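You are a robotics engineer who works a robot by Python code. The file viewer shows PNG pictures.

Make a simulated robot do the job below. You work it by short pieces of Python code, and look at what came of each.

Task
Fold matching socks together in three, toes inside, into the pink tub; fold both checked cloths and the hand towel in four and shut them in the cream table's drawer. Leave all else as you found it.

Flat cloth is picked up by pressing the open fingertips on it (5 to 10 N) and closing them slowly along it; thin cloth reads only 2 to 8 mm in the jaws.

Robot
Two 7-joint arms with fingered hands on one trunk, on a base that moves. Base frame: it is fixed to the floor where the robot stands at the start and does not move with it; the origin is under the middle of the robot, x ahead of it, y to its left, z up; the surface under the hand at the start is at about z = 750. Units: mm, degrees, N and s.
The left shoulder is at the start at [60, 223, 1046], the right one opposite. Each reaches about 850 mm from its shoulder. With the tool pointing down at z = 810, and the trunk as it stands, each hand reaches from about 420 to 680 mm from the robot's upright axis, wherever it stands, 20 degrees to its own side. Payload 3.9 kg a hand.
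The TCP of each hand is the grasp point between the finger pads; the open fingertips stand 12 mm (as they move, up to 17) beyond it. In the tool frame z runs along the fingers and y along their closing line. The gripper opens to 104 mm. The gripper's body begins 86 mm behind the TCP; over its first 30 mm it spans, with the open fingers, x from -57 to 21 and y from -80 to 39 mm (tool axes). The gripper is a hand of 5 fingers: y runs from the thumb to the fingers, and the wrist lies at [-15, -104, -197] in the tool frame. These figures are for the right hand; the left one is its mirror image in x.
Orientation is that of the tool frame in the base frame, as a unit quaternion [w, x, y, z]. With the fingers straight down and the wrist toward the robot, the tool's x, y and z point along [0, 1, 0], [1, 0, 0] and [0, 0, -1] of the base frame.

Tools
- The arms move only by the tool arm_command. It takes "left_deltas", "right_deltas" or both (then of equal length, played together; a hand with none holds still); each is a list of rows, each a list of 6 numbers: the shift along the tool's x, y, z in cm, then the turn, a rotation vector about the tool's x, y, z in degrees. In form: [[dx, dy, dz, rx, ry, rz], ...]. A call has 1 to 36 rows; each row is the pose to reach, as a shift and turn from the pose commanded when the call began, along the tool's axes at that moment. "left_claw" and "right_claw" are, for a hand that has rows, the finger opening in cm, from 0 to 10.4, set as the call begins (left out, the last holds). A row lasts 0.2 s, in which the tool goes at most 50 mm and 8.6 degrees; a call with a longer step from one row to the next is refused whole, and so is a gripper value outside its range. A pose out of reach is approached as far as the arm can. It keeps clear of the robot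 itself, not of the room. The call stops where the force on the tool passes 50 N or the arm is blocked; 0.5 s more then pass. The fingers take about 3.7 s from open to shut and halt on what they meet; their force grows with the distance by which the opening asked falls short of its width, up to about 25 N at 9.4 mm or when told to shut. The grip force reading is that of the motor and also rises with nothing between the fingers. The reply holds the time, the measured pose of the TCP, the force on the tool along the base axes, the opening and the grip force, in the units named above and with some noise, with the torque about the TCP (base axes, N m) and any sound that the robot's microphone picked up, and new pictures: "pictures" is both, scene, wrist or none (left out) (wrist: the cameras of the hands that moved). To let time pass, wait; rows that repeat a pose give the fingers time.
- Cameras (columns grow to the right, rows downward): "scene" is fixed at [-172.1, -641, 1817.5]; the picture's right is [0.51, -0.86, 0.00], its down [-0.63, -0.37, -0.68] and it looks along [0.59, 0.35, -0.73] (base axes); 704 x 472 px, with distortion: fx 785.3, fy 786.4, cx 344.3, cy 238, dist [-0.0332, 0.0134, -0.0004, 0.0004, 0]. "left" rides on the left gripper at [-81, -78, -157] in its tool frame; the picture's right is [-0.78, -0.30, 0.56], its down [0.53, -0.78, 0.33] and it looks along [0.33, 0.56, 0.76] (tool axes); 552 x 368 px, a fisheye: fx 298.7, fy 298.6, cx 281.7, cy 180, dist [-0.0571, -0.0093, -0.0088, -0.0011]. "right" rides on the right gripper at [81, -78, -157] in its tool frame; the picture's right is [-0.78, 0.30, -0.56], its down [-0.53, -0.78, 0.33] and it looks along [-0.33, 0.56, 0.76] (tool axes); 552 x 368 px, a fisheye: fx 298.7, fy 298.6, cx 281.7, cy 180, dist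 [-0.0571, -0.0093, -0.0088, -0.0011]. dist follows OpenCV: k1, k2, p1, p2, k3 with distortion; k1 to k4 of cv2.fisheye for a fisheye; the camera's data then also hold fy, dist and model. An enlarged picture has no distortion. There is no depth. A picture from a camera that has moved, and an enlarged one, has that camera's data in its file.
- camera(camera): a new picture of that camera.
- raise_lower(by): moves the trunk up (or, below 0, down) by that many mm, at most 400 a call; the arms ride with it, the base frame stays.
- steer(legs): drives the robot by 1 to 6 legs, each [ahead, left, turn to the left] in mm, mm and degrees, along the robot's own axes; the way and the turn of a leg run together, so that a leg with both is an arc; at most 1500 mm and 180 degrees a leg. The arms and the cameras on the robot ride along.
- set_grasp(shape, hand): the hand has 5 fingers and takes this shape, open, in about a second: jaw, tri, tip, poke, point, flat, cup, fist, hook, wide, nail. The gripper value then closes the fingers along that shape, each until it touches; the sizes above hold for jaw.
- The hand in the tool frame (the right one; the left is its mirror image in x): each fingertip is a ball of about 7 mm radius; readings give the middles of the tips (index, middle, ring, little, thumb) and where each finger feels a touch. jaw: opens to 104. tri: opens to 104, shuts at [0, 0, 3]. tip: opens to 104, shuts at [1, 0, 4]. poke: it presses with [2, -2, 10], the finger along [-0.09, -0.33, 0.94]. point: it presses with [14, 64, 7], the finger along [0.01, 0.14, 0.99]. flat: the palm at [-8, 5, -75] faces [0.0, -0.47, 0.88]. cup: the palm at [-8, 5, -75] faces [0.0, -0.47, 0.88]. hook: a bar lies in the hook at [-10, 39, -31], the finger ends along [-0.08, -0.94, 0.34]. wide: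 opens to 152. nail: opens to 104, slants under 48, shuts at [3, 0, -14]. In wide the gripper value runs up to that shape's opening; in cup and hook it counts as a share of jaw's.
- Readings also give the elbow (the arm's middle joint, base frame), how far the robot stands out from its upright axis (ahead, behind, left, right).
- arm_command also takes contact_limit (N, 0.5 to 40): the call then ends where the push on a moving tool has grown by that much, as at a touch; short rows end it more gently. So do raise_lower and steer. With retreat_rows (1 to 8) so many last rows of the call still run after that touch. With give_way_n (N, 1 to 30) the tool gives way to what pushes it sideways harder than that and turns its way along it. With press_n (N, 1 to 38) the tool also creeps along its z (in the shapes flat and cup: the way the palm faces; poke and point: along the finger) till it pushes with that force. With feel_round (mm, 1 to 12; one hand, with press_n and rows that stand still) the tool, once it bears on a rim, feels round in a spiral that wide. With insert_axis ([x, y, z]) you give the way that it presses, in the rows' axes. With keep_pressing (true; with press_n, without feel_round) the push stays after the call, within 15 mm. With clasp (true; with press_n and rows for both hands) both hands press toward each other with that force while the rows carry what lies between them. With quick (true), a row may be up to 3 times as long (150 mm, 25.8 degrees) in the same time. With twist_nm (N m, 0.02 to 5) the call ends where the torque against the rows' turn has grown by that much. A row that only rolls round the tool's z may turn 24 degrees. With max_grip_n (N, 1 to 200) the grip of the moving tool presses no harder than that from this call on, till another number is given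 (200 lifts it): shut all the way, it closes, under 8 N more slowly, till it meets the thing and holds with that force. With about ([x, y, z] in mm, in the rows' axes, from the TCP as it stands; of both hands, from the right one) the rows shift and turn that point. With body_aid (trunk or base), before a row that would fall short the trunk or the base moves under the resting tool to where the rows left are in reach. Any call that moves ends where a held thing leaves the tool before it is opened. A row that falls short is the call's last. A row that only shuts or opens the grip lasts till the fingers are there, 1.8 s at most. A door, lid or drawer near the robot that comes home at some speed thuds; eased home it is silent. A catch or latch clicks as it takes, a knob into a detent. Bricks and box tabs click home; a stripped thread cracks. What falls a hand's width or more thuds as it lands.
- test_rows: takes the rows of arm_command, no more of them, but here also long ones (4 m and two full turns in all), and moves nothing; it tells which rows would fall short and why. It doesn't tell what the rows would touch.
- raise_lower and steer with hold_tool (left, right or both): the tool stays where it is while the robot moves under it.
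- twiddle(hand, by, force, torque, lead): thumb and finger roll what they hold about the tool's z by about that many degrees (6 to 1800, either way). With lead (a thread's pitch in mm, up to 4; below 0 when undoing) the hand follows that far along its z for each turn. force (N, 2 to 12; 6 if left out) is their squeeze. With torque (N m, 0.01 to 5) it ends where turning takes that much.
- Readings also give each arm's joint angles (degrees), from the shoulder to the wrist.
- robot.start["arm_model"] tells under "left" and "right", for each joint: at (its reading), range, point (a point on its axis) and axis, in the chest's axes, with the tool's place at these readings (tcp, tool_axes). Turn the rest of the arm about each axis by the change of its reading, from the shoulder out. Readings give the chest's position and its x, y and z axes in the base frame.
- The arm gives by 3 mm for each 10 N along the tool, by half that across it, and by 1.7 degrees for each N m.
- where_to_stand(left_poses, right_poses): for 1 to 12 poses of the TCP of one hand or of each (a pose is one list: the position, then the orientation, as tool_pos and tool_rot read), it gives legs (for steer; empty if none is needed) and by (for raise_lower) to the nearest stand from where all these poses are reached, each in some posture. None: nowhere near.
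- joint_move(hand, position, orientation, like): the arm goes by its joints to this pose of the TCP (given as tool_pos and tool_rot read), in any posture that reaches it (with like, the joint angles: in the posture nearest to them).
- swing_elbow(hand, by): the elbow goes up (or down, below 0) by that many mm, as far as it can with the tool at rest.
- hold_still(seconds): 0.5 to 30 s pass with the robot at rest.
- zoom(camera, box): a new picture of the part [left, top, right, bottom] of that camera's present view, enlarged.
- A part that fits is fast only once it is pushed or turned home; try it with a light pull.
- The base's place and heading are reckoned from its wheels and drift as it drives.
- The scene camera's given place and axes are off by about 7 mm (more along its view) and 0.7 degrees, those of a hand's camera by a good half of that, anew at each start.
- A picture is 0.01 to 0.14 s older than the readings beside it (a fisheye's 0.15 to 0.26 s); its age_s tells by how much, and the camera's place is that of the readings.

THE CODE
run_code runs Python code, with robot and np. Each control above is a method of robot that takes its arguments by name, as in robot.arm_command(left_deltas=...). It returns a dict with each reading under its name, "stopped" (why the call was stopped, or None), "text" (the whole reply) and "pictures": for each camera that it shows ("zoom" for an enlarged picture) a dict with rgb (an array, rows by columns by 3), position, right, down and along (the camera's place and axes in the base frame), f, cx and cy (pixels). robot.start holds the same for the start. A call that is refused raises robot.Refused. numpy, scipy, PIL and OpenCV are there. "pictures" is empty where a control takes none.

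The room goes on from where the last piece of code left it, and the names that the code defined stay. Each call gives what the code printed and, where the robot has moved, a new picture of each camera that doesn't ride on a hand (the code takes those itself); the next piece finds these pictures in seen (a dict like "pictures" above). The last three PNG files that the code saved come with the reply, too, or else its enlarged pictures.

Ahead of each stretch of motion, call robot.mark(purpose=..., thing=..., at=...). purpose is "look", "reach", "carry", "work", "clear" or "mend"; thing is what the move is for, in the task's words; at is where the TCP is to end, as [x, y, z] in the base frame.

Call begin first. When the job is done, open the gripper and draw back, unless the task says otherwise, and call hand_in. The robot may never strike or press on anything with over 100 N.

Request:
begin()

```text
The code runs in /workdir/runs/start0.
time_s: 0.0
left_tool_pos: [494.4, -97.6, 1104.8]
left_tool_rot: [-0.001, 0.707, 0.707, -0.001]
left_wrist_force: [0.0, 0.0, 0.0]
left_torque: [0.0, 0.0, 0.0]
left_grip_width: 103.7
left_grip_force: 0.0
left_shape: jaw
left_fingertips: [[-6.2, 57.9, 2.6], [10.9, 58.8, 4.1], [28.6, 59.6, -0.2], [43.8, 56.9, -18.7], [0.2, -58.5, 2.1]]
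left_joint angles: [130.8, 0.6, -80.5, 77.6, 82.0, -97.8, 76.1]
left_elbow: [339.0, 207.0, 1217.0]
right_tool_pos: [349.8, -464.2, 1076.3]
right_tool_rot: [-0.001, 0.707, 0.708, 0.001]
right_wrist_force: [0.0, 0.0, 0.0]
right_torque: [0.0, 0.0, 0.0]
right_grip_width: 103.7
right_grip_force: 0.1
right_shape: jaw
right_fingertips: [[6.2, 58.0, 2.6], [-10.8, 58.7, 4.3], [-28.4, 59.1, 0.4], [-42.9, 57.1, -19.4], [-0.3, -59.5, 2.1]]
right_joint angles: [55.1, 119.4, -18.4, 111.3, 115.0, -72.2, 10.4]
right_elbow: [-37.0, -512.0, 1169.0]
trunk travel left (down, up): [-171.0, 221.0]
robot x, y, heading: [-1.0, 2.5, -0.1]
stands out: [570.0, 430.0, 280.0, 580.0]
chest position: [20.9, -2.6, 1052.3]
chest axes: [[0.9848, 0.0004, -0.1735], [0.0, 1.0, 0.0024], [0.1735, -0.0024, 0.9848]]
at 0 s; pictures: scene
```

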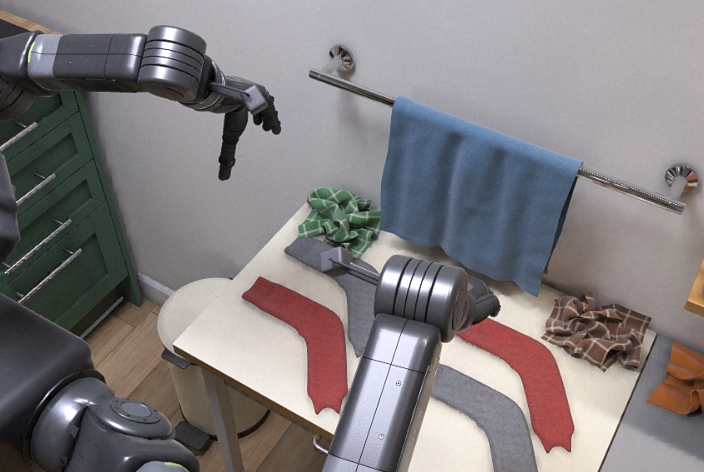

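```python
from PIL import Image
import cv2, json
print(robot.start.keys())
print(robot.start['text'])
def save(p,name,scale=1):
    im=Image.fromarray(np.asarray(p['rgb']).astype('uint8'))
    if scale!=1: im=im.resize((int(im.width*scale),int(im.height*scale)),Image.LANCZOS)
    im.save(name)
P={}
for c in ['scene','left','right']:
    r=robot.camera(camera=c)
    p=r['pictures'][c]; P[c]=p
    print(c,{k:v for k,v in p.items() if k!='rgb'})
    save(p,c+'.png',2)
print(robot.start['arm_model'])
```

```text
dict_keys(['stopped', 'text', 'time_s', 'left_tool_pos', 'left_tool_rot', 'left_wrist_force', 'left_torque', 'left_grip_width', 'left_grip_force', 'left_shape', 'left_fingertips', 'left_joint angles', 'left_elbow', 'right_tool_pos', 'right_tool_rot', 'right_wrist_force', 'right_torque', 'right_grip_width', 'right_grip_force', 'right_shape', 'right_fingertips', 'right_joint angles', 'right_elbow', 'trunk travel left (down, up)', 'robot x, y, heading', 'stands out', 'chest position', 'chest axes', 'pictures', 'arm_model'])
time_s: 0.0
left_tool_pos: [494.4, -97.6, 1104.8]
left_tool_rot: [-0.001, 0.707, 0.707, -0.001]
left_wrist_force: [0.0, 0.0, 0.0]
left_torque: [0.0, 0.0, 0.0]
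left_grip_width: 103.7
left_grip_force: 0.0
left_shape: jaw
left_fingertips: [[-6.2, 57.9, 2.6], [10.9, 58.8, 4.1], [28.6, 59.6, -0.2], [43.8, 56.9, -18.7], [0.2, -58.5, 2.1]]
left_joint angles: [130.8, 0.6, -80.5, 77.6, 82.0, -97.8, 76.1]
left_elbow: [339.0, 207.0, 1217.0]
right_tool_pos: [349.8, -464.2, 1076.3]
right_tool_rot: [-0.001, 0.707, 0.708, 0.001]
right_wrist_force: [0.0, 0.0, 0.0]
right_torque: [0.0, 0.0, 0.0]
right_grip_width: 103.7
right_grip_force: 0.1
right_shape: jaw
right_fingertips: [[6.2, 58.0, 2.6], [-10.8, 58.7, 4.3], [-28.4, 59.1, 0.4], [-42.9, 57.1, -19.4], [-0.3, -59.5, 2.1]]
right_joint angles: [55.1, 119.4, -18.4, 111.3, 115.0, -72.2, 10.4]
right_elbow: [-37.0, -512.0, 1169.0]
trunk travel left (down, up): [-171.0, 221.0]
robot x, y, heading: [-1.0, 2.5, -0.1]
stands out: [570.0, 430.0, 280.0, 580.0]
chest position: [20.9, -2.6, 1052.3]
chest axes: [[0.9848, 0.0004, -0.1735], [0.0, 1.0, 0.0024], [0.1735, -0.0024, 0.9848]]
scene {'position': array([-172.1, -641. , 1817.5]), 'right': array([ 0.5062, -0.8624,  0.    ]), 'down': array([-0.6296, -0.3695, -0.6834]), 'along': array([ 0.5894,  0.3459, -0.7301]), 'f': 785.3, 'cx': 344.3, 'cy': 238.0, 'fy': 786.4, 'dist': array([-0.0332,  0.0134, -0.0004,  0.0004,  0.    ]), 'model': 'radial', 'age_s': 0.034}
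left {'position': array([ 417.9, -178.4, 1261.5]), 'right': array([-0.2965, -0.7751, -0.5579]), 'down': array([-0.7772,  0.5353, -0.3308]), 'along': array([ 0.5551,  0.3356, -0.7611]), 'f': 298.7, 'cx': 281.7, 'cy': 180.0, 'fy': 298.6, 'dist': array([-0.0571, -0.0093, -0.0088, -0.0011]), 'model': 'fisheye', 'age_s': 0.23}
right {'position': array([ 271.9, -383.8, 1233.8]), 'right': array([ 0.2968, -0.7778,  0.554 ]), 'down': array([-0.7761, -0.5344, -0.3346]), 'along': array([ 0.5564, -0.3308, -0.7623]), 'f': 298.7, 'cx': 281.7, 'cy': 180.0, 'fy': 298.6, 'dist': array([-0.0571, -0.0093, -0.0088, -0.0011]), 'model': 'fisheye', 'age_s': 0.162}
{'left': {'at': [130.84, 0.57, -80.46, 77.61, 81.98, -97.82, 76.07], 'range': [[-66.0, 170.0], [-23.0, 147.0], [-147.0, 147.0], [2.0, 144.0], [-164.0, 164.0], [-115.0, 115.0], [-172.0, 172.0]], 'point': [[39.2, 156.1, 0.1], [39.2, 225.6, 0.0], [113.5, 226.7, 64.3], [284.9, 209.5, 217.0], [306.2, 121.1, 255.5], [319.2, -76.4, 311.3], [359.4, -76.6, 273.8]], 'axis': [[-0.0004, -1.0, 0.0024], [-0.6545, 0.0021, 0.7561], [-0.756, -0.0112, -0.6544], [0.6466, -0.1677, -0.7442], [-0.0632, 0.9604, -0.2713], [-0.6625, -0.2437, -0.7083], [-0.7308, 0.0031, 0.6825]], 'slides': [False, False, False, False, False, False, False], 'tcp': [456.2, -92.2, 135.2], 'tool_axes': [[0.0002, 1.0, -0.0043], [0.9849, 0.0006, 0.1729], [0.1729, -0.0043, -0.9849]]}, 'right': {'at': [55.08, 119.38, -18.42, 111.33, 115.03, -72.16, 10.35], 'range': [[-66.0, 170.0], [-23.0, 147.0], [-147.0, 147.0], [2.0, 144.0], [-164.0, 164.0], [-115.0, 115.0], [-172.0, 172.0]], 'point': [[39.1, -151.0, 0.9], [39.1, -220.5, 1.0], [-0.5, -306.1, 28.8], [-77.5, -508.8, 106.1], [4.0, -509.3, 161.9], [181.3, -473.7, 259.7], [221.5, -473.7, 222.3]], 'axis': [[-0.0004, -1.0, 0.0024], [-0.5719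, -0.0017, -0.8203], [-0.4028, -0.8705, 0.2827], [-0.4973, 0.4674, 0.7309], [0.8623, 0.1734, 0.4758], [0.1237, -0.9832, 0.1341], [0.7317, -0.0009, -0.6817]], 'slides': [False, False, False, False, False, False, False], 'tcp': [318.5, -459.0, 83.7], 'tool_axes': [[-0.0013, 1.0, -0.0027], [0.9847, 0.0017, 0.1741], [0.1741, -0.0024, -0.9847]]}}
at 0 s; pictures: scene.png, left.png, right.png
```

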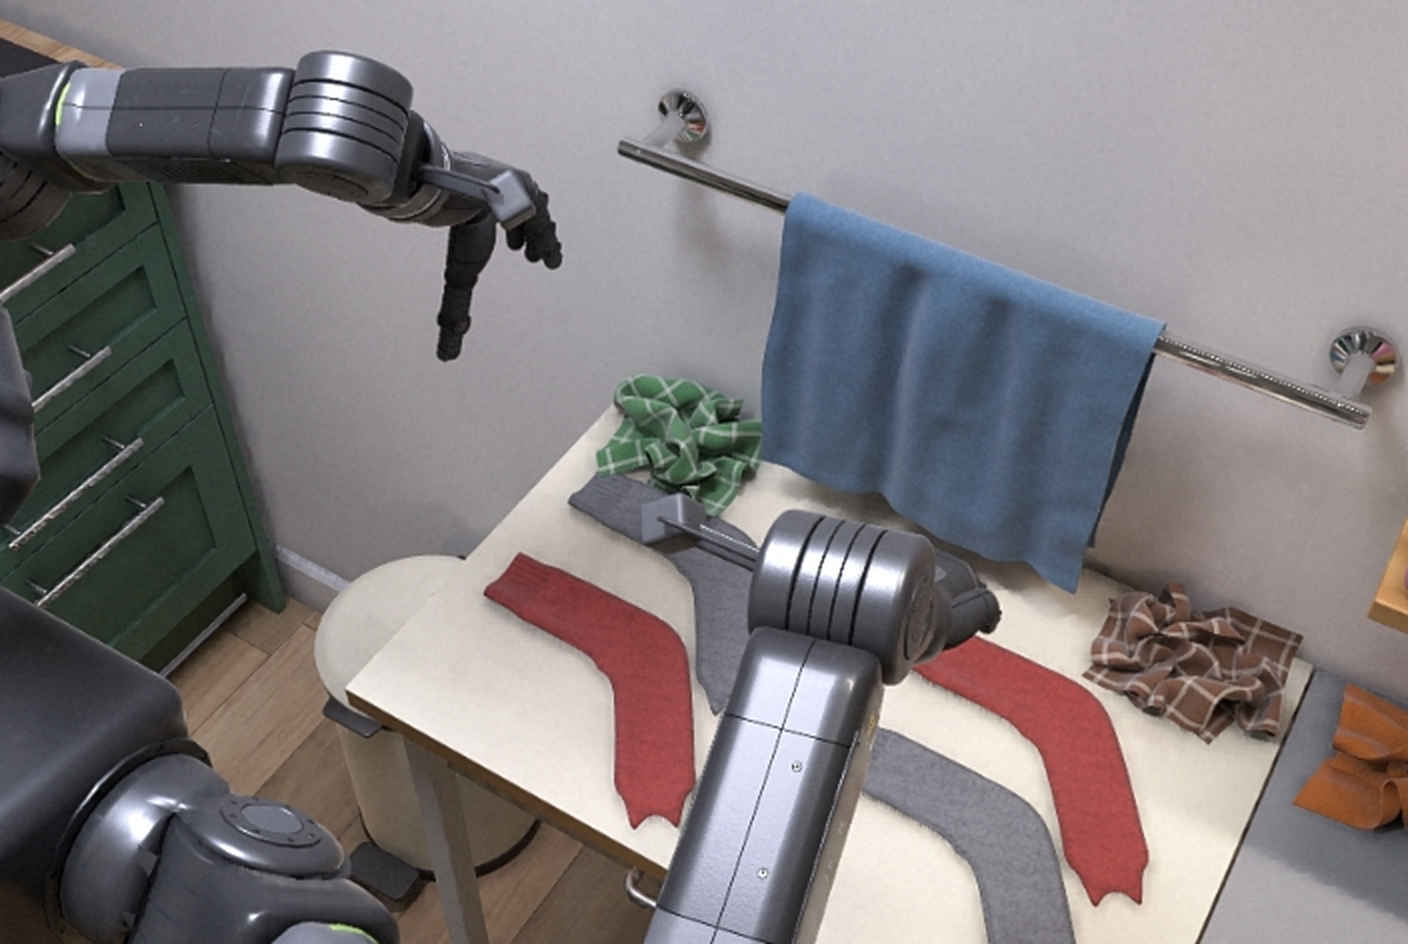

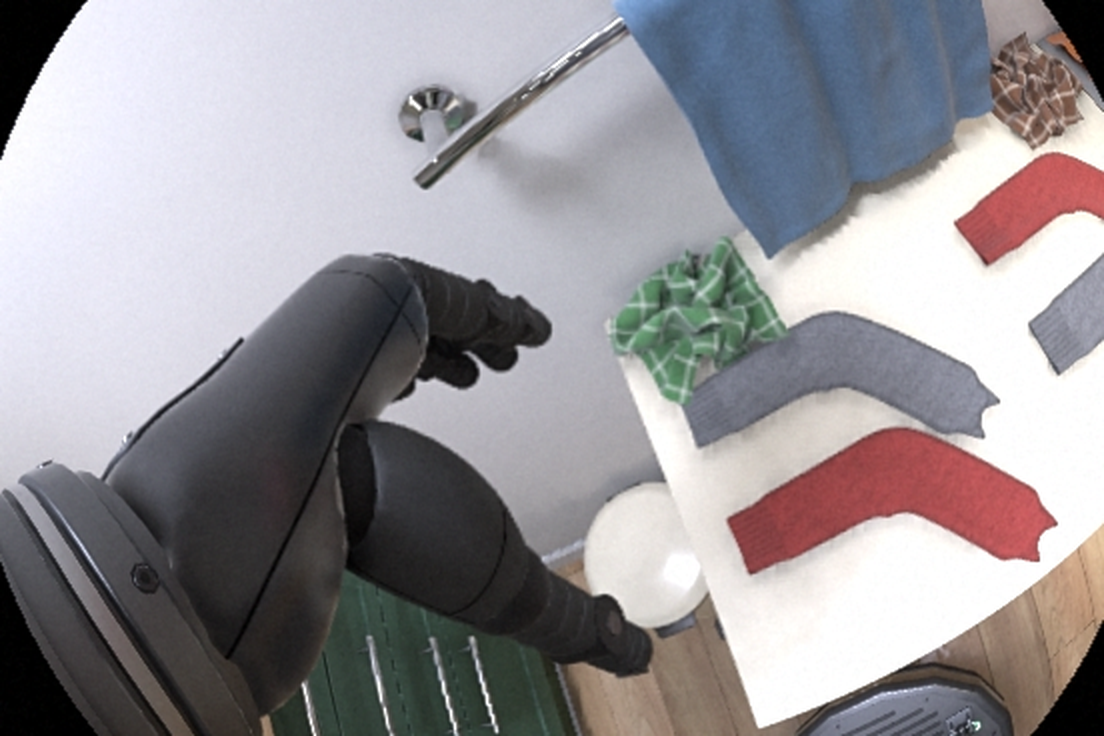

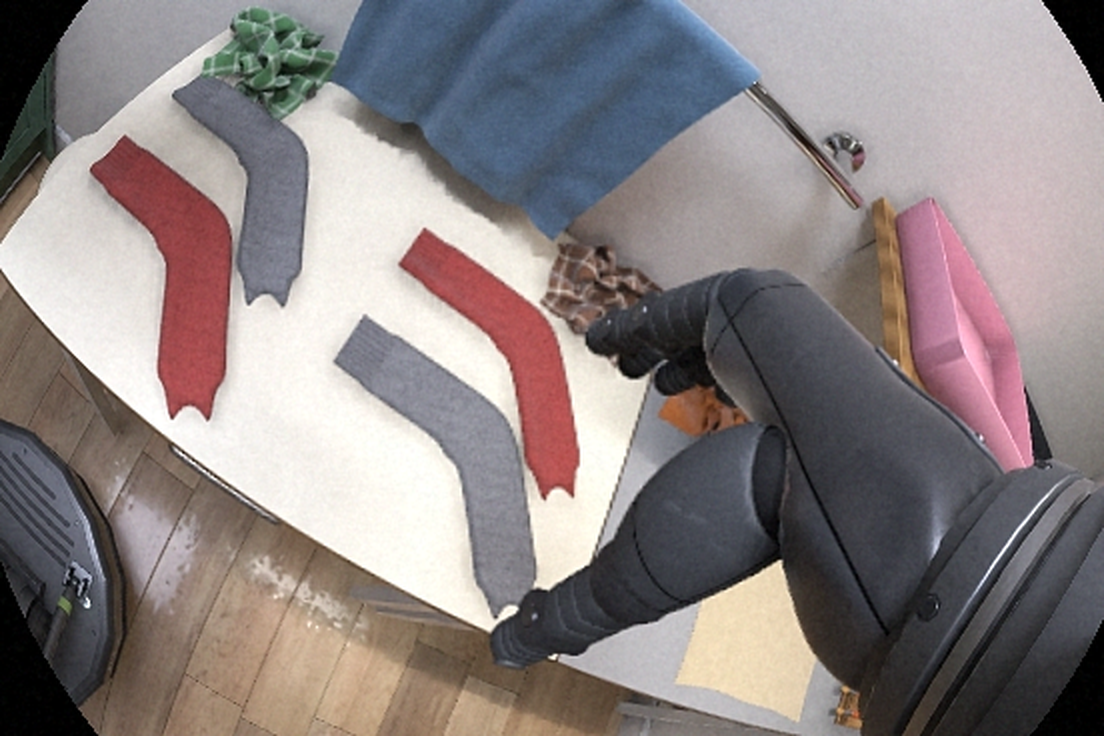

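```python
from scipy.spatial.transform import Rotation as Rot
from PIL import ImageDraw
def camR(p): 
    R=np.array([p['right'],p['down'],p['along']],float)
    U,S,Vt=np.linalg.svd(R); return U@Vt
def proj(p,X):
    X=np.asarray(X,float); sh=X.shape[:-1]; X=X.reshape(-1,3)
    c=(X-p['position'])@camR(p).T
    fx=p['f']; fy=p.get('fy',fx); m=p.get('model',None); d=p.get('dist',None)
    if m=='fisheye':
        r=np.hypot(c[:,0],c[:,1]); th=np.arctan2(r,c[:,2])
        td=th*(1+d[0]*th**2+d[1]*th**4+d[2]*th**6+d[3]*th**8)
        s=td/np.maximum(r,1e-9); u=c[:,0]*s; v=c[:,1]*s
        bad=th>1.3
    else:
        z=np.where(c[:,2]>1,c[:,2],1); x=c[:,0]/z; y=c[:,1]/z; bad=c[:,2]<=1
        if d is not None and m is not None and len(d)==5:
            r2=x*x+y*y; k=1+d[0]*r2+d[1]*r2**2+d[4]*r2**3
            u=x*k+2*d[2]*x*y+d[3]*(r2+2*x*x); v=y*k+d[2]*(r2+2*y*y)+2*d[3]*x*y
        else: u,v=x,y
    o=np.stack([u*fx+p['cx'],v*fy+p['cy']],-1); o[bad]=-1e4
    return o.reshape(sh+(2,))
def ray(p,uv):
    uv=np.asarray(uv,float).reshape(-1,1,2); fx=p['f']; fy=p.get('fy',fx)
    K=np.array([[fx,0,p['cx']],[0,fy,p['cy']],[0,0,1]]); m=p.get('model',None); d=p.get('dist',None)
    if m=='fisheye': n=cv2.fisheye.undistortPoints(uv,K,np.array(d,float))
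    elif m is not None and d is not None: n=cv2.undistortPoints(uv,K,np.array(d,float))
    else: n=cv2.undistortPoints(uv,K,None)
    n=n.reshape(-1,2); v=np.c_[n,np.ones(len(n))]@camR(p)
    return v/np.linalg.norm(v,axis=1,keepdims=True)
def hit(p,uv,z=750,ax=2):
    v=ray(p,uv); t=(z-p['position'][ax])/v[:,ax]
    o=p['position']+v*t[:,None]
    return o[0] if len(o)==1 else o
def tri(*obs):
    A=np.zeros((3,3)); b=np.zeros(3); L=[]
    for p,uv in obs:
        v=ray(p,uv)[0]; M=np.eye(3)-np.outer(v,v); A+=M; b+=M@p['position']; L.append((M,p['position']))
    X=np.linalg.solve(A,b)
    return X.round(1),[round(float(np.linalg.norm(M@(X-o))),1) for M,o in L]
def ortho(p,xr=(250,950),yr=(-900,200),z=750,s=1.2,name=None,grid=50,pts=None):
    # up = +x, left = +y
    H=int((xr[1]-xr[0])*s); W=int((yr[1]-yr[0])*s)
    xs=xr[1]-np.arange(H)/s; ys=yr[1]-np.arange(W)/s
    X,Y=np.meshgrid(xs,ys,indexing='ij')
    uv=proj(p,np.stack([X,Y,np.full_like(X,z)],-1)).astype('float32')
    im=cv2.remap(np.asarray(p['rgb']).astype('uint8'),uv[...,0],uv[...,1],cv2.INTER_CUBIC)
    if name is None: return im
    I=Image.fromarray(im); D=ImageDraw.Draw(I,'RGBA')
    if grid:
        for x in range(int(np.ceil(xr[0]/grid)*grid),int(xr[1])+1,grid):
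            r=(xr[1]-x)*s; D.line([(0,r),(W,r)],fill=(0,255,255,110 if x%100==0 else 45)); D.text((2,r+1),str(x),fill=(255,0,255,255))
        for y in range(int(np.ceil(yr[0]/grid)*grid),int(yr[1])+1,grid):
            c=(yr[1]-y)*s; D.line([(c,0),(c,H)],fill=(0,255,255,110 if y%100==0 else 45)); D.text((c+2,2),str(y),fill=(255,0,255,255))
    if pts is not None:
        for q in pts:
            c=(yr[1]-q[1])*s; r=(xr[1]-q[0])*s; D.ellipse([c-3,r-3,c+3,r+3],outline=(255,255,0,255))
    I.save(name); return im
for c in P: ortho(P[c],name='o_'+c+'.png',xr=(200,900),yr=(-1000,200))
S,L,R_=P['scene'],P['left'],P['right']
print('table corner FL',tri((S,(347/2,689/2)),(L,(757/2,728/2))))
print('red cuff',tri((S,(485/2,593/2)),(L,(750/2,574/2)),(R_,(91/2,169/2))))
print('red cuff b',tri((S,(520/2,552/2)),(L,(727/2,519/2)),(R_,(125/2,136/2))))
print('red2 toe',tri((S,(1140/2,904/2)),(R_,(573/2,497/2))))
print('rail L end',tri((S,(622/2,148/2)),(L,(421/2,183/2))))
print('rail R end',tri((S,(1366/2,415/2)),(R_,(858/2,203/2))))
print('towel BR',tri((S,(1076/2,593/2)),(R_,(553/2,239/2))))
print('towel BL',tri((S,(762/2,460/2)),(L,(769/2,258/2)),(R_,(331/2,80/2))))
print('towel TR',tri((S,(1165/2,326/2)),(R_,(760/2,78/2))))
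print('wall mount L',tri((S,(683/2,117/2)),(L,(433/2,113/2))))
```

```text
table corner FL (array([347.2,   2.8, 730.2]), [4.2, 4.2])
red cuff (array([494.3, -43.5, 731.7]), [3.3, 5.1, 8.3])
red cuff b (array([552.6, -42. , 726.6]), [4.1, 3.8, 7.7])
red2 toe (array([ 481.8, -647. ,  762.3]), [4.9, 4.9])
rail L end (array([ 695.6,  -66.9, 1093.3]), [5.8, 5.8])
rail R end (array([ 701.3, -655.9, 1079. ]), [1.2, 1.2])
towel BR (array([ 684.1, -505.5,  821.1]), [3.7, 3.7])
towel BL (array([ 723.7, -203.2,  784.7]), [10.4, 3.4, 8.8])
towel TR (array([ 702.6, -513.3, 1091.1]), [2.9, 2.9])
wall mount L (array([ 762.1,  -84.1, 1089.2]), [5.5, 5.5])
at 0 s; pictures: o_scene.png, o_left.png, o_right.png
```

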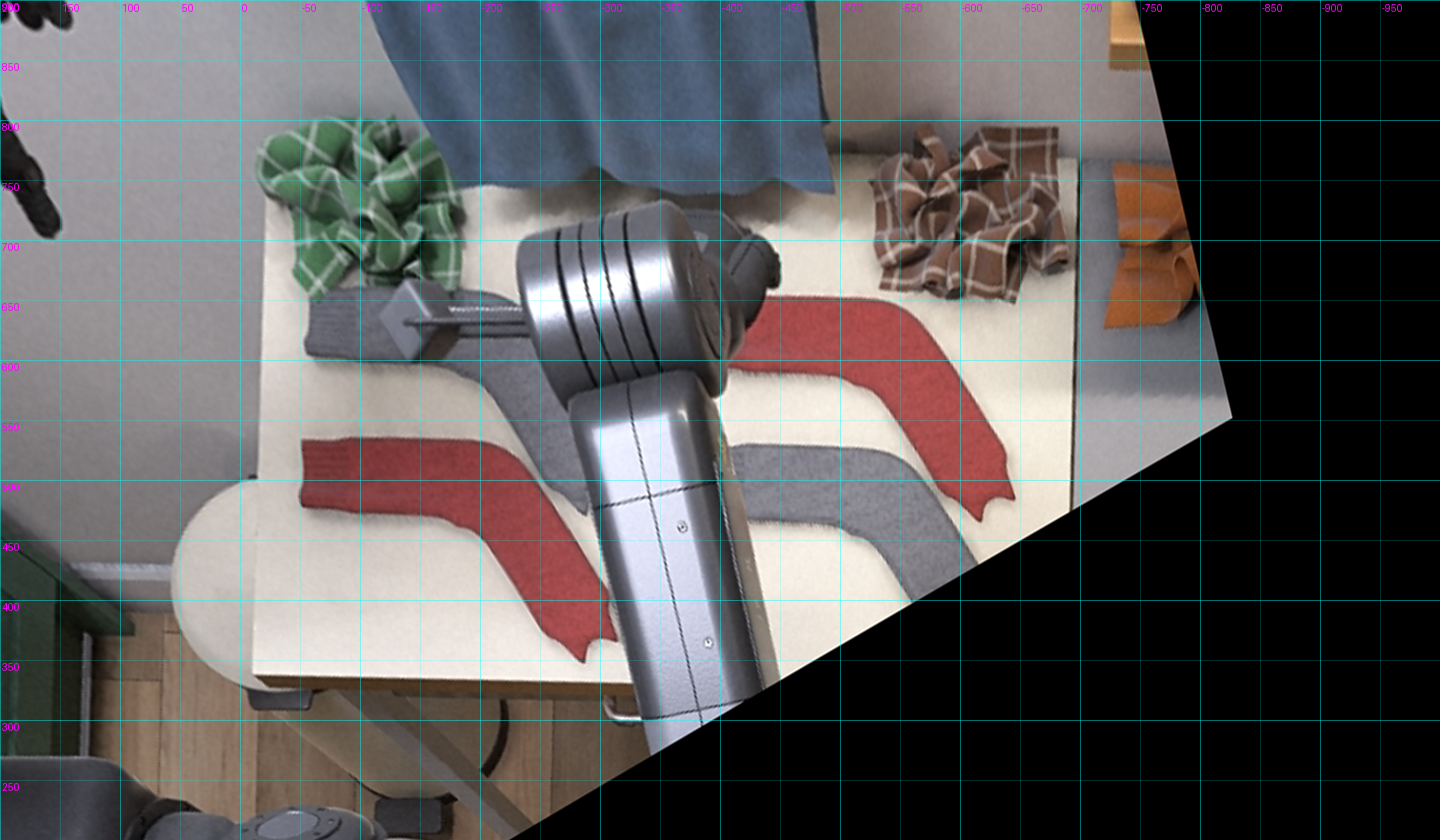

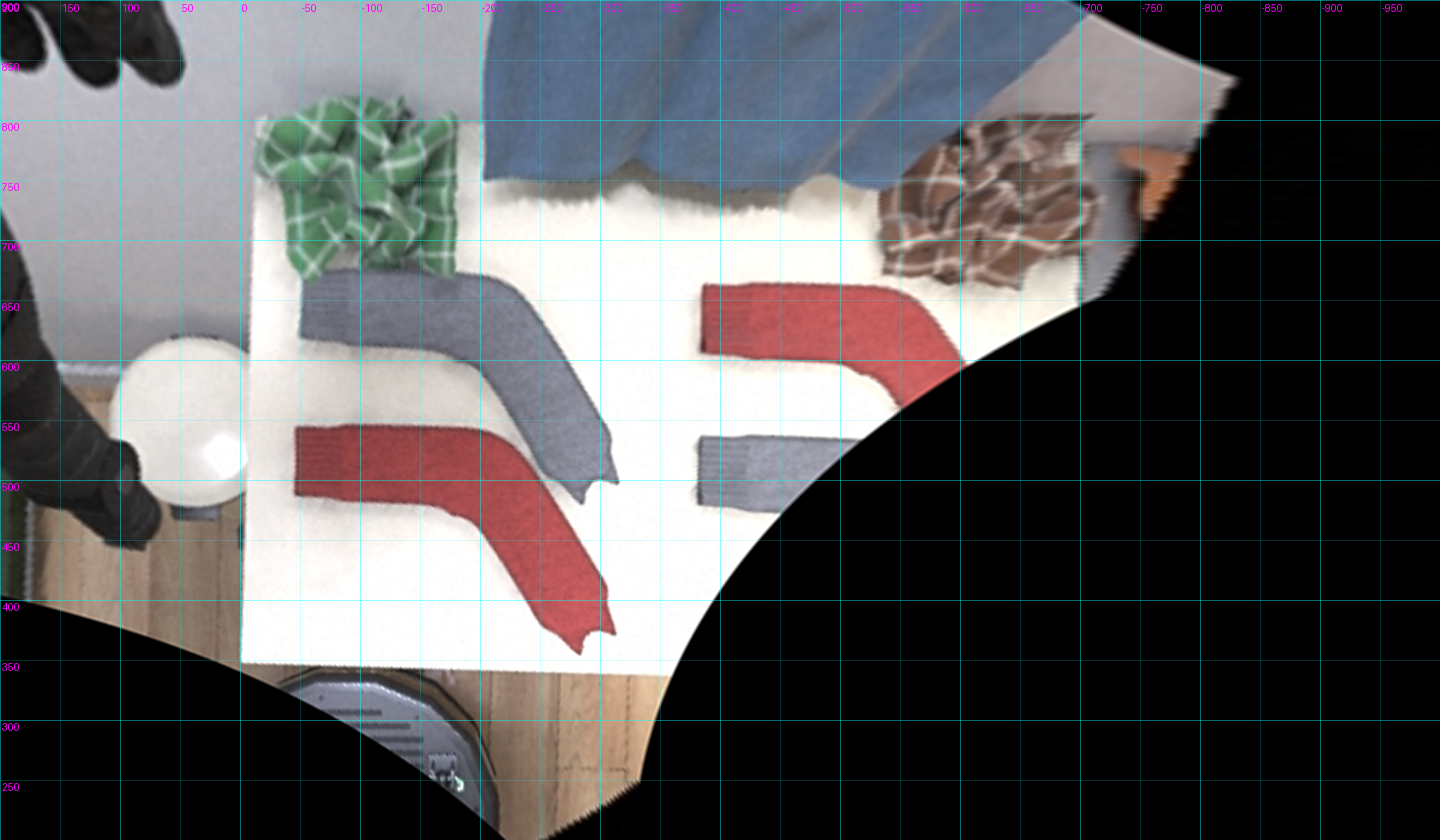

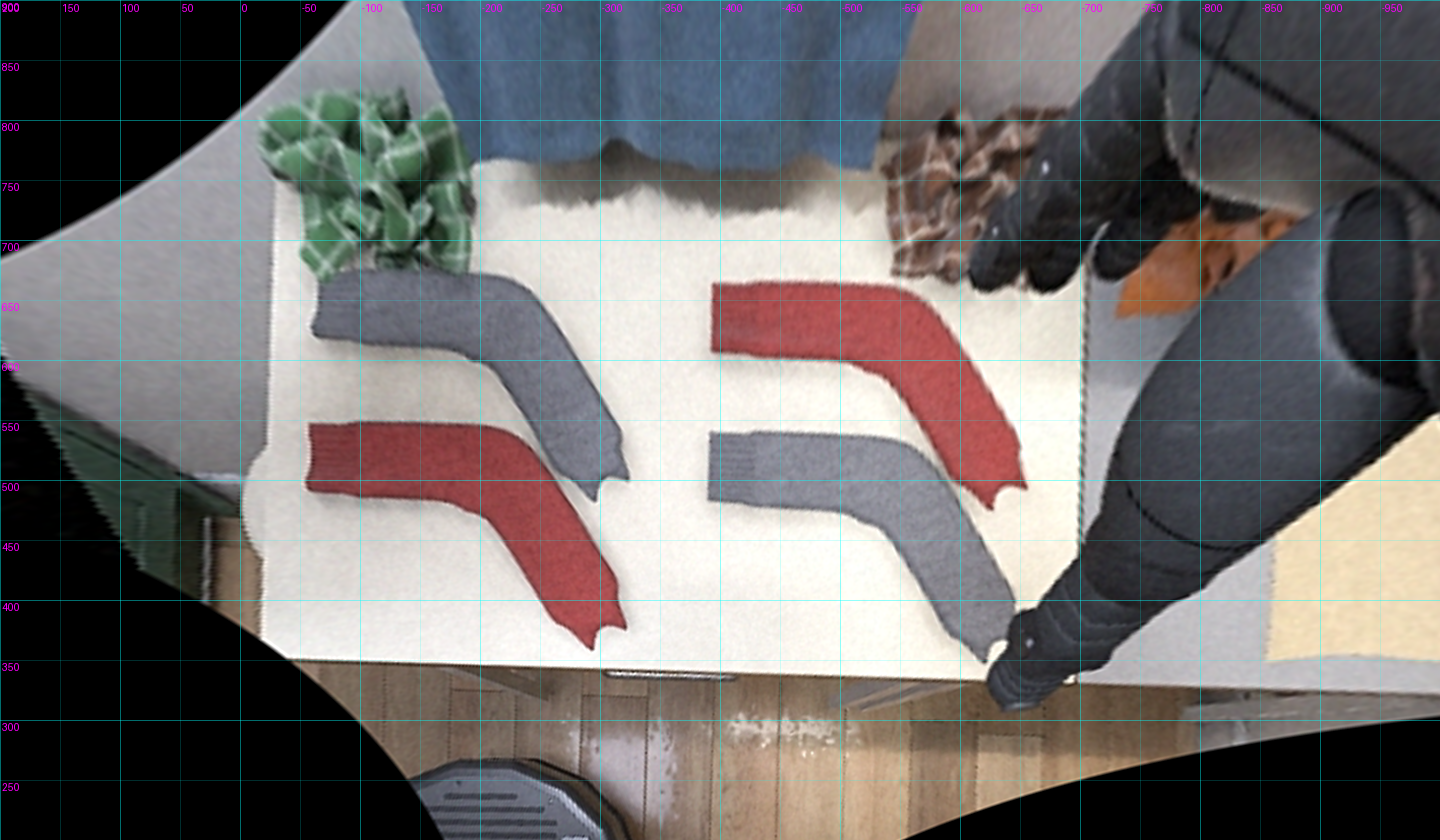

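```python
Z={}
def zoom(c,box,name):
    r=robot.zoom(camera=c,box=box); p=r['pictures']['zoom']; Z[name]=p; save(p,name+'.png'); return p
p=zoom('right',[400,60,552,280],'z1'); print({k:v for k,v in p.items() if k!='rgb'},p['rgb'].shape)
zoom('scene',[160,340,360,472],'z2')
zoom('right',[40,170,280,368],'z3')
```

```text
{'position': array([ 271.9, -383.8, 1233.8]), 'right': array([ 0.2968, -0.7778,  0.554 ]), 'down': array([-0.7761, -0.5344, -0.3346]), 'along': array([ 0.5564, -0.3308, -0.7623]), 'f': 388.5, 'cx': -156.4, 'cy': 310.8, 'age_s': 0.162} (552, 552, 3)
at 0 s; pictures: z1.png, z2.png, z3.png
```

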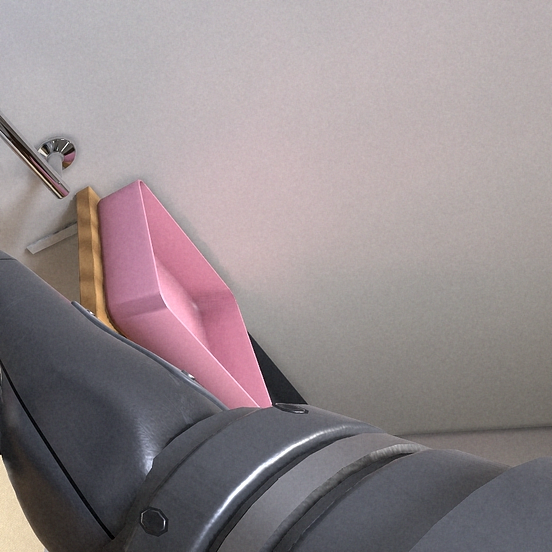

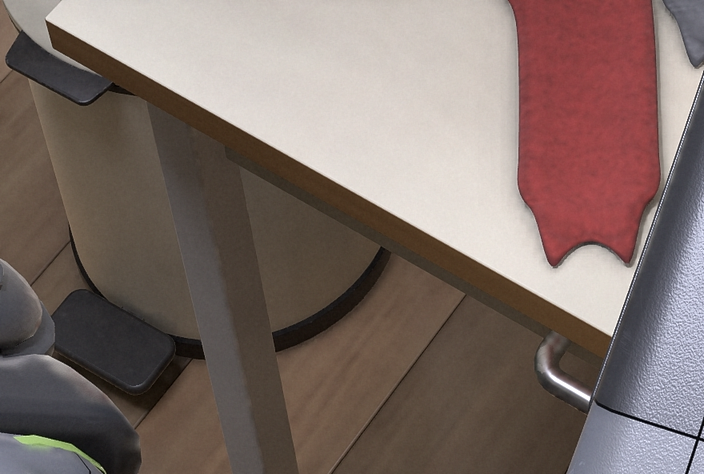

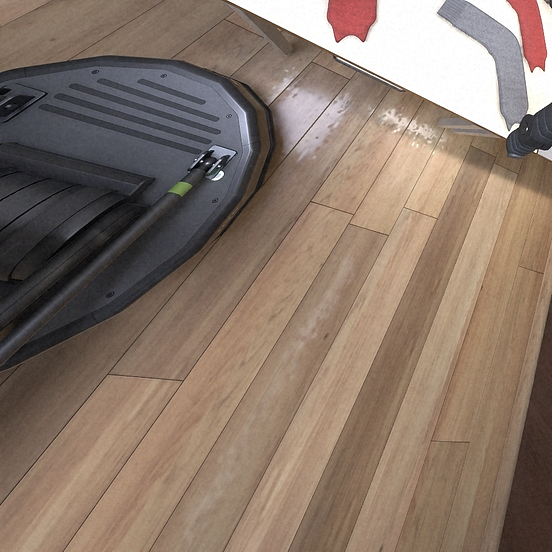

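```python
zoom('scene',[270,170,410,290],'z4')
zoom('scene',[520,260,704,420],'z5')
zoom('scene',[350,70,640,320],'z6')
```

```text
at 0 s; pictures: z4.png, z5.png, z6.png
```

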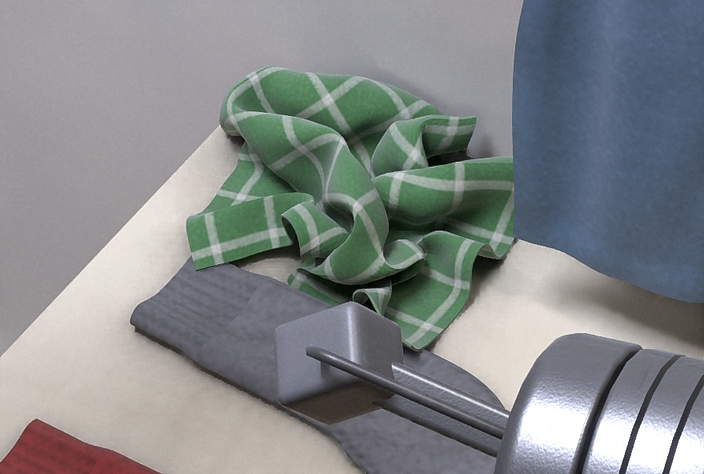

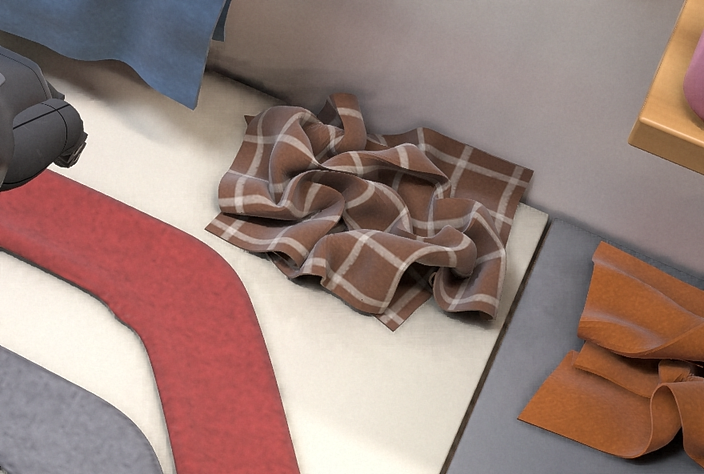

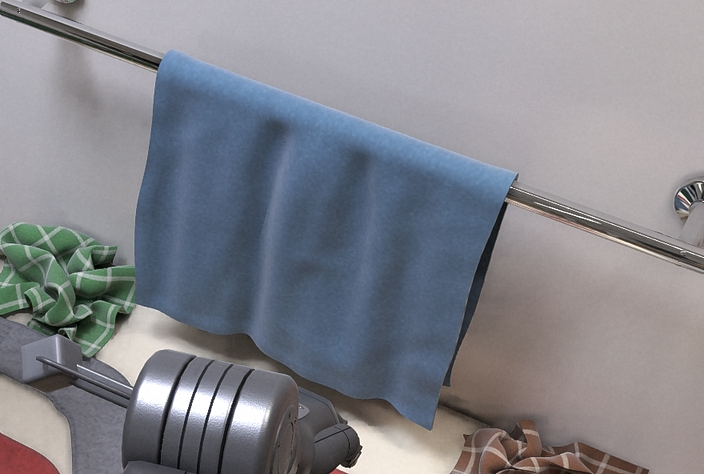

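```python
import time
print('floor edge right',hit(Z['z3'],[(545,262),(500,550)],0))
print('base front',hit(Z['z3'],[(272,130),(250,90),(180,62)],200))
print('shelf corner',tri((Z['z5'],(630,128)),(Z['z1'],(108,322))))
# state
ST=dict(robot.start)
def upd(r):
    for k,v in r.items():
        if k not in('pictures','text'): ST[k]=v
    return r
def q2R(q): return Rot.from_quat([q[1],q[2],q[3],q[0]])
def R2q(R):
    x,y,z,w=R.as_quat(); return [float(w),float(x),float(y),float(z)]
R0=Rot.from_matrix(np.array([[0,1,0],[1,0,0],[0,0,-1.]]).T)
def ori(yaw=0,pitch=0,roll=0):
    # yaw about base z (left +); pitch>0: fingers lean forward (away from wrist); roll about the closing line
    return Rot.from_euler('z',yaw,degrees=True)*Rot.from_euler('y',-pitch,degrees=True)*Rot.from_euler('x',roll,degrees=True)*R0
def pos(h): return np.array(ST[h+'_tool_pos'],float)
def rot(h): return q2R(ST[h+'_tool_rot'])
def pose(p,R): return [float(v) for v in p]+R2q(R)
for nm,lp,rp in [('grey1',[[640,-70,760]],[[515,-290,760]]),('grey2',[[505,-400,760]],[[380,-620,760]]),('all',[[640,-70,760],[505,-400,760],[515,-70,760]],[[515,-290,760],[380,-620,760],[385,-290,760]])]:
    r=robot.where_to_stand(left_poses=[pose(p,ori(0)) for p in lp],right_poses=[pose(p,ori(0)) for p in rp])
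    print(nm,r['text'])
```

```text
floor edge right [[   34.49619955 -1383.46048339     0.        ]
 [ -633.95717803 -1448.08213329     0.        ]]
base front [[ 187.38140992 -215.61042989  200.        ]
 [ 254.03583473 -110.02087994  200.        ]
 [ 257.75440199   46.05469907  200.        ]]
shelf corner (array([ 530.8, -695.7, 1091.4]), [3.4, 3.4])
grey1 legs: [[75.0, 0.0, 0.0]]
by: 0.0
grey2 legs: [[75.0, -225.0, 0.0]]
by: 0.0
all legs: [[75.0, -150.0, 0.0], [0.0, 0.0, -15.0]]
by: 0.0
at 0 s; pictures: scene
```

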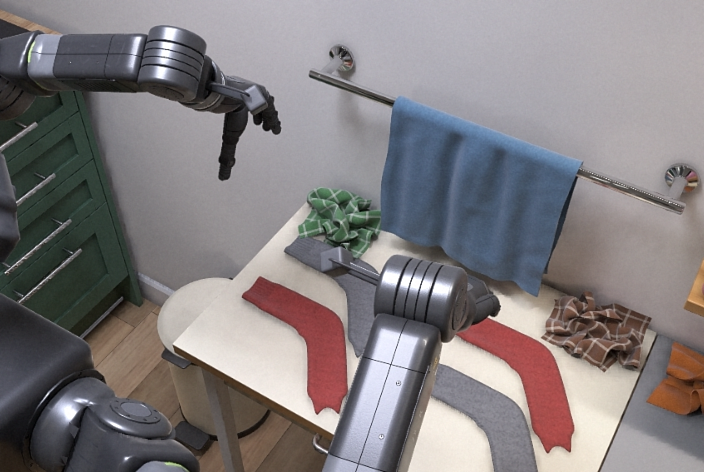

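```python
from scipy.optimize import least_squares
AM=robot.start['arm_model']
def fk_chest(h,q):
    m=AM[h]; R=np.eye(3); t=np.zeros(3); pts=[]
    for i in range(7):
        a=np.array(m['axis'][i]); p=np.array(m['point'][i])
        pts.append(R@p+t)
        Ri=Rot.from_rotvec(a/np.linalg.norm(a)*np.radians(q[i]-m['at'][i])).as_matrix()
        t=R@(p-Ri@p)+t; R=R@Ri
    return R@np.array(m['tcp'])+t, R@np.array(m['tool_axes']).T, np.array(pts)
def chest(): return np.array(ST['chest position'],float),np.array(ST['chest axes'],float).T
def fk(h,q,ch=None):
    c,C=ch or chest(); p,R,pts=fk_chest(h,q); return c+C@p,C@R,c+pts@C.T
def ik(h,p,R,q0=None,ch=None,margin=4):
    q0=np.array(q0 if q0 is not None else ST[h+'_joint angles'],float); rg=np.array(AM[h]['range'])
    lo,hi=rg[:,0]+margin,rg[:,1]-margin; Rm=R.as_matrix()
    def f(q):
        pp,RR,_=fk(h,q,ch); return np.r_[pp-p,Rot.from_matrix(RR@Rm.T).as_rotvec()*300,(q-q0)*0.01]
    s=least_squares(f,np.clip(q0,lo+.1,hi-.1),bounds=(lo,hi),max_nfev=60)
    return s.x,np.linalg.norm(s.fun[:6])
for h in['left','right']:
    p,R,pts=fk(h,ST[h+'_joint angles']); print(p.round(),pos(h),pts.round())
def rel(h,p,R):
    p0,Rc=pos(h),rot(h)
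    return [float(v) for v in np.r_[Rc.inv().apply(np.array(p,float)-p0)/10,np.degrees((Rc.inv()*R).as_rotvec())]]
for y in [-50,-220,-400]:
  for x in [350,400,500,600,650,700,750,800]:
    q,e=ik('right',np.array([x,y,760.]),ori(0))
    t=robot.test_rows(right_deltas=[rel('right',[x,y,760],ori(0))])
    print(x,y,q.round(),round(e,1),t['text'][:200].replace('\n',' | '))
```

```text
[ 494.  -95. 1106.] [ 494.4  -97.6 1104.8] [[  60.  154. 1046.]
 [  60.  223. 1046.]
 [ 144.  224. 1096.]
 [ 339.  207. 1217.]
 [ 367.  118. 1251.]
 [ 390.  -79. 1303.]
 [ 423.  -79. 1259.]]
[ 349. -462. 1079.] [ 349.8 -464.2 1076.3] [[  60. -154. 1046.]
 [  60. -223. 1046.]
 [  25. -309. 1080.]
 [ -37. -512. 1169.]
 [  53. -512. 1210.]
 [ 244. -477. 1276.]
 [ 277. -477. 1232.]]
350 -50 [  71.   27.  -87.  139.   27. -111.   98.] 0.0 right hand would fall short: row 1 (row 1: joint 4 at its end (1 is at the shoulder); short by 319.0 mm and 0.0 degrees; another posture of the arm reaches the last pose; with body_aid the robot looks
400 -50 [  57.   25.  -68.  131.   19. -110.   76.] 0.0 right hand would fall short: row 1 (row 1: joint 4 at its end (1 is at the shoulder); short by 282.0 mm and 0.0 degrees; another posture of the arm reaches the last pose; with body_aid the robot looks
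500 -50 [-62. 143.  56. 122.  48. -57. 102.] 70.9 every row is in reach | right fingertips at the last pose, as now bent (base frame): [[557.0, -43.0, 758.0], [558.0, -60.0, 757.0], [558.0, -77.0, 761.0], [556.0, -92.0, 780.0], [440.0, -49.0, 759.0]]
600 -50 [-62. 143.  56. 109.  53. -47.  91.] 99.7 every row is in reach | right fingertips at the last pose, as now bent (base frame): [[657.0, -43.0, 758.0], [658.0, -60.0, 757.0], [658.0, -77.0, 761.0], [656.0, -92.0, 780.0], [540.0, -49.0, 759.0]]
650 -50 [-62. 143.  55. 103.  55. -42.  86.] 121.3 every row is in reach | right fingertips at the last pose, as now bent (base frame): [[707.0, -43.0, 758.0], [708.0, -60.0, 757.0], [708.0, -77.0, 761.0], [706.0, -92.0, 780.0], [590.0, -49.0, 759.0]]
700 -50 [-62. 143.  55.  98.  58. -38.  81.] 146.7 every row is in reach | right fingertips at the last pose, as now bent (base frame): [[757.0, -43.0, 758.0], [758.0, -60.0, 757.0], [758.0, -77.0, 761.0], [756.0, -92.0, 780.0], [640.0, -49.0, 759.0]]
750 -50 [-62. 143.  55.  93.  60. -35.  78.] 175.5 every row is in reach | right fingertips at the last pose, as now bent (base frame): [[807.0, -43.0, 758.0], [808.0, -60.0, 757.0], [808.0, -77.0, 761.0], [806.0, -92.0, 780.0], [690.0, -49.0, 759.0]]
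800 -50 [-62. 143.  55.  89.  62. -32.  74.] 207.1 right hand would fall short: row 1 (row 1: the arm is stretched; short by 36.0 mm and 0.0 degrees; the last pose is in reach with the trunk moved by -150.0 mm; with body_aid the robot looks for a plac
350 -220 [ 19.  44. -21. 140.  28. -96.  44.] 42.9 right hand would fall short: row 1 (row 1: joint 4 at its end (1 is at the shoulder); short by 188.0 mm and 0.0 degrees; the last pose is in reach with the trunk moved by 50.0 mm; with body_aid the ro
400 -220 [ 37.  58. -41. 140.  31. -88.  61.] 1.6 every row is in reach | right fingertips at the last pose, as now bent (base frame): [[457.0, -213.0, 758.0], [458.0, -230.0, 757.0], [458.0, -247.0, 761.0], [456.0, -262.0, 780.0], [340.0, -219.0, 759.
500 -220 [-52. 136.  35. 121.  42. -46. 100.] 0.0 every row is in reach | right fingertips at the last pose, as now bent (base frame): [[557.0, -213.0, 758.0], [558.0, -230.0, 757.0], [558.0, -247.0, 761.0], [556.0, -262.0, 780.0], [440.0, -219.0, 759.
600 -220 [ 63.  42. -54.  98.  39. -75.  45.] 0.0 every row is in reach | right fingertips at the last pose, as now bent (base frame): [[657.0, -213.0, 758.0], [658.0, -230.0, 757.0], [658.0, -247.0, 761.0], [656.0, -262.0, 780.0], [540.0, -219.0, 759.
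650 -220 [ 68.  37. -56.  84.  40. -71.  40.] 0.0 every row is in reach | right fingertips at the last pose, as now bent (base frame): [[707.0, -213.0, 758.0], [708.0, -230.0, 757.0], [708.0, -247.0, 761.0], [706.0, -262.0, 780.0], [590.0, -219.0, 759.
700 -220 [ 74.  30. -59.  69.  43. -65.  34.] 0.0 every row is in reach | right fingertips at the last pose, as now bent (base frame): [[757.0, -213.0, 758.0], [758.0, -230.0, 757.0], [758.0, -247.0, 761.0], [756.0, -262.0, 780.0], [640.0, -219.0, 759.
750 -220 [ 81.  22. -63.  48.  49. -58.  25.] 0.0 every row is in reach | right fingertips at the last pose, as now bent (base frame): [[807.0, -213.0, 758.0], [808.0, -230.0, 757.0], [808.0, -247.0, 761.0], [806.0, -262.0, 780.0], [690.0, -219.0, 759.
800 -220 [ 91.   4. -68.   7.  66. -45.   4.] 9.4 right hand would fall short: row 1 (row 1: the arm is stretched; short by 12.0 mm and 0.0 degrees; the last pose is in reach with the trunk moved by -100.0 mm; with body_aid the robot looks for a plac
350 -400 [ 54. 106. -73. 134.  43. -35.  58.] 0.0 every row is in reach | right fingertips at the last pose, as now bent (base frame): [[407.0, -393.0, 758.0], [408.0, -410.0, 757.0], [408.0, -427.0, 761.0], [406.0, -442.0, 780.0], [290.0, -399.0, 759.
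400 -400 [ 40.  99. -54. 127.  50. -39.  53.] 0.0 every row is in reach | right fingertips at the last pose, as now bent (base frame): [[457.0, -393.0, 758.0], [458.0, -410.0, 757.0], [458.0, -427.0, 761.0], [456.0, -442.0, 780.0], [340.0, -399.0, 759.
500 -400 [ 39.  76. -37. 109.  56. -56.  34.] 0.0 every row is in reach | right fingertips at the last pose, as now bent (base frame): [[557.0, -393.0, 758.0], [558.0, -410.0, 757.0], [558.0, -427.0, 761.0], [556.0, -442.0, 780.0], [440.0, -399.0, 759.
600 -400 [ 58.  59. -46.  87.  56. -61.  22.] 0.0 every row is in reach | right fingertips at the last pose, as now bent (base frame): [[657.0, -393.0, 758.0], [658.0, -410.0, 757.0], [658.0, -427.0, 761.0], [656.0, -442.0, 780.0], [540.0, -399.0, 759.
650 -400 [ 66.  51. -50.  73.  57. -60.  16.] 0.0 every row is in reach | right fingertips at the last pose, as now bent (base frame): [[707.0, -393.0, 758.0], [708.0, -410.0, 757.0], [708.0, -427.0, 762.0], [706.0, -442.0, 781.0], [590.0, -399.0, 759.
700 -400 [ 74.  42. -54.  56.  60. -57.   8.] 0.0 every row is in reach | right fingertips at the last pose, as now bent (base frame): [[757.0, -393.0, 758.0], [758.0, -410.0, 758.0], [758.0, -427.0, 762.0], [756.0, -442.0, 781.0], [640.0, -399.0, 759.
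750 -400 [ 85.  29. -59.  26.  68. -51.  -8.] 0.0 every row is in reach | right fingertips at the last pose, as now bent (base frame): [[807.0, -393.0, 759.0], [808.0, -410.0, 758.0], [808.0, -427.0, 762.0], [806.0, -442.0, 781.0], [690.0, -399.0, 759.
800 -400 [ 89.  19. -44.   7.  58. -45. -18.] 33.2 right hand would fall short: row 1 (row 1: the arm is stretched; short by 47.0 mm and 0.0 degrees; the last pose is in reach with the trunk moved by -100.0 mm; with body_aid the robot looks for a plac
at 0 s; pictures: scene
```

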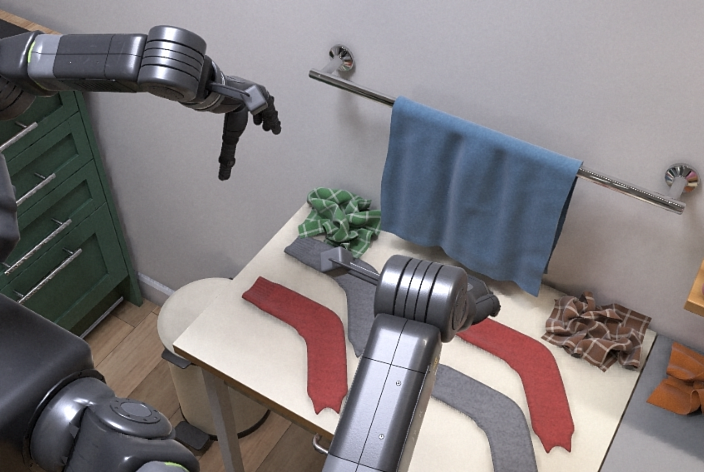

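```python
def ikbest(h,p,R,ch=None,margin=4):
    seeds=[[50,50,-45,100,45,-65,35],[70,30,-60,90,60,-80,60],[30,70,-30,110,60,-50,30],[80,60,-70,80,20,-60,0]]
    best=None
    for s in seeds:
        q,e=ik(h,np.array(p,float),R,q0=s,ch=ch,margin=margin)
        if best is None or e<best[1]-0.5: best=(q,e)
        if e<0.5: break
    return best
c0,C0=chest()
for sx,sy in [(0,-330),(-30,-330)]:
    ch=(c0+[sx,sy,0],C0); print('stand',sx,sy)
    for h,p,yaw in [('left',[648,-80,762],-90),('left',[648,-80,762],-60),('left',[648,-80,762],0),('left',[510,-411,762],-90),('left',[510,-411,762],0),('left',[470,-560,762],-90),('left',[518,-75,762],-90),('left',[635,-412,762],-90),
                    ('right',[515,-290,762],34),('right',[380,-620,762],34),('right',[385,-290,762],34),('right',[515,-160,762],60),('right',[510,-495,762],60),('right',[505,-625,762],34)]:
        q,e=ikbest(h,p,ori(yaw),ch); print(h,p,yaw,q.round(),round(e,1),fk(h,q,ch)[2][3].round())
```

```text
stand 0 -330
left [648, -80, 762] -90 [ 81.  19. -33.  25.  74. -95. -92.] 0.0 [362. -11. 962.]
left [648, -80, 762] -60 [ 69.  32. -39.  58.  78. -77. -50.] 0.0 [312.  56. 914.]
left [648, -80, 762] 0 [ 64.  38. -48.  85.  40. -72.  34.] 0.0 [285.  81. 899.]
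left [510, -411, 762] -90 [ 70.   9. -59.  78.  75. -75. -34.] 0.0 [346. -72. 890.]
left [510, -411, 762] 0 [  65.    1.  -67.   94.   18. -100.   69.] 0.0 [ 333. -117.  865.]
left [470, -560, 762] -90 [ 75. -11. -69.  64.  71. -66. -25.] 0.0 [ 351. -187.  918.]
left [518, -75, 762] -90 [ 56.  43. -34.  83.  90. -92. -66.] 0.0 [249. 109. 888.]
left [635, -412, 762] -90 [ 85. -14. -36.  16.  66. -76. -72.] 0.1 [ 368. -199.  981.]
right [515, -290, 762] 34 [ 67.  17. -66. 101.  38. -77.  37.] 0.0 [ 331. -633.  880.]
right [380, -620, 762] 34 [ 43.  90. -52. 132.  67. -40.  16.] 0.0 [  79. -881. 1038.]
right [385, -290, 762] 34 [ 57.  18. -68. 125.  27. -93.  50.] 0.0 [ 298. -638.  837.]
right [515, -160, 762] 60 [ 74.  -0. -70.  77.  53. -65.  11.] 0.0 [ 357. -532.  909.]
right [510, -495, 762] 60 [ 56.  46. -45. 103.  74. -70. -18.] 0.0 [ 241. -777.  889.]
right [505, -625, 762] 34 [ 47.  65. -40. 108.  72. -59.  -1.] 0.0 [ 163. -843.  933.]
stand -30 -330
left [648, -80, 762] -90 [  91.   15.  -71.    7.  108.  -88. -101.] 17.2 [ 348.  -41. 1002.]
left [648, -80, 762] -60 [ 74.  25. -36.  44.  74. -78. -57.] 0.0 [307.  23. 929.]
left [648, -80, 762] 0 [ 67.  34. -49.  75.  40. -69.  30.] 0.0 [274.  62. 906.]
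left [510, -411, 762] -90 [ 74.   8. -62.  69.  80. -72. -39.] 0.0 [328. -81. 912.]
left [510, -411, 762] 0 [ 73.   3. -73.  88.  26. -93.  73.] 0.0 [ 325. -110.  902.]
left [470, -560, 762] -90 [ 75. -15. -63.  54.  70. -68. -33.] 0.0 [ 316. -207.  921.]
left [518, -75, 762] -90 [ 65.  43. -44.  74.  95. -88. -69.] 0.0 [243. 105. 914.]
left [635, -412, 762] -90 [ 91. -14. -74.   7. 107. -70. -77.] 21.5 [ 339. -208. 1002.]
right [515, -290, 762] 34 [ 68.  16. -64.  94.  40. -75.  33.] 0.0 [ 306. -624.  884.]
right [380, -620, 762] 34 [ 42.  84. -48. 127.  69. -45.  12.] 0.0 [  68. -877. 1010.]
right [385, -290, 762] 34 [ 61.  19. -68. 120.  31. -89.  48.] 0.0 [ 279. -643.  852.]
right [515, -160, 762] 60 [ 72.  -4. -63.  69.  51. -67.   2.] 0.0 [ 320. -511.  899.]
right [510, -495, 762] 60 [ 58.  42. -45.  96.  74. -71. -22.] 0.0 [ 229. -760.  887.]
right [505, -625, 762] 34 [ 50.  59. -40. 101.  71. -62.  -5.] 0.0 [ 157. -828.  919.]
at 0 s; pictures: none, as the robot has not moved
```

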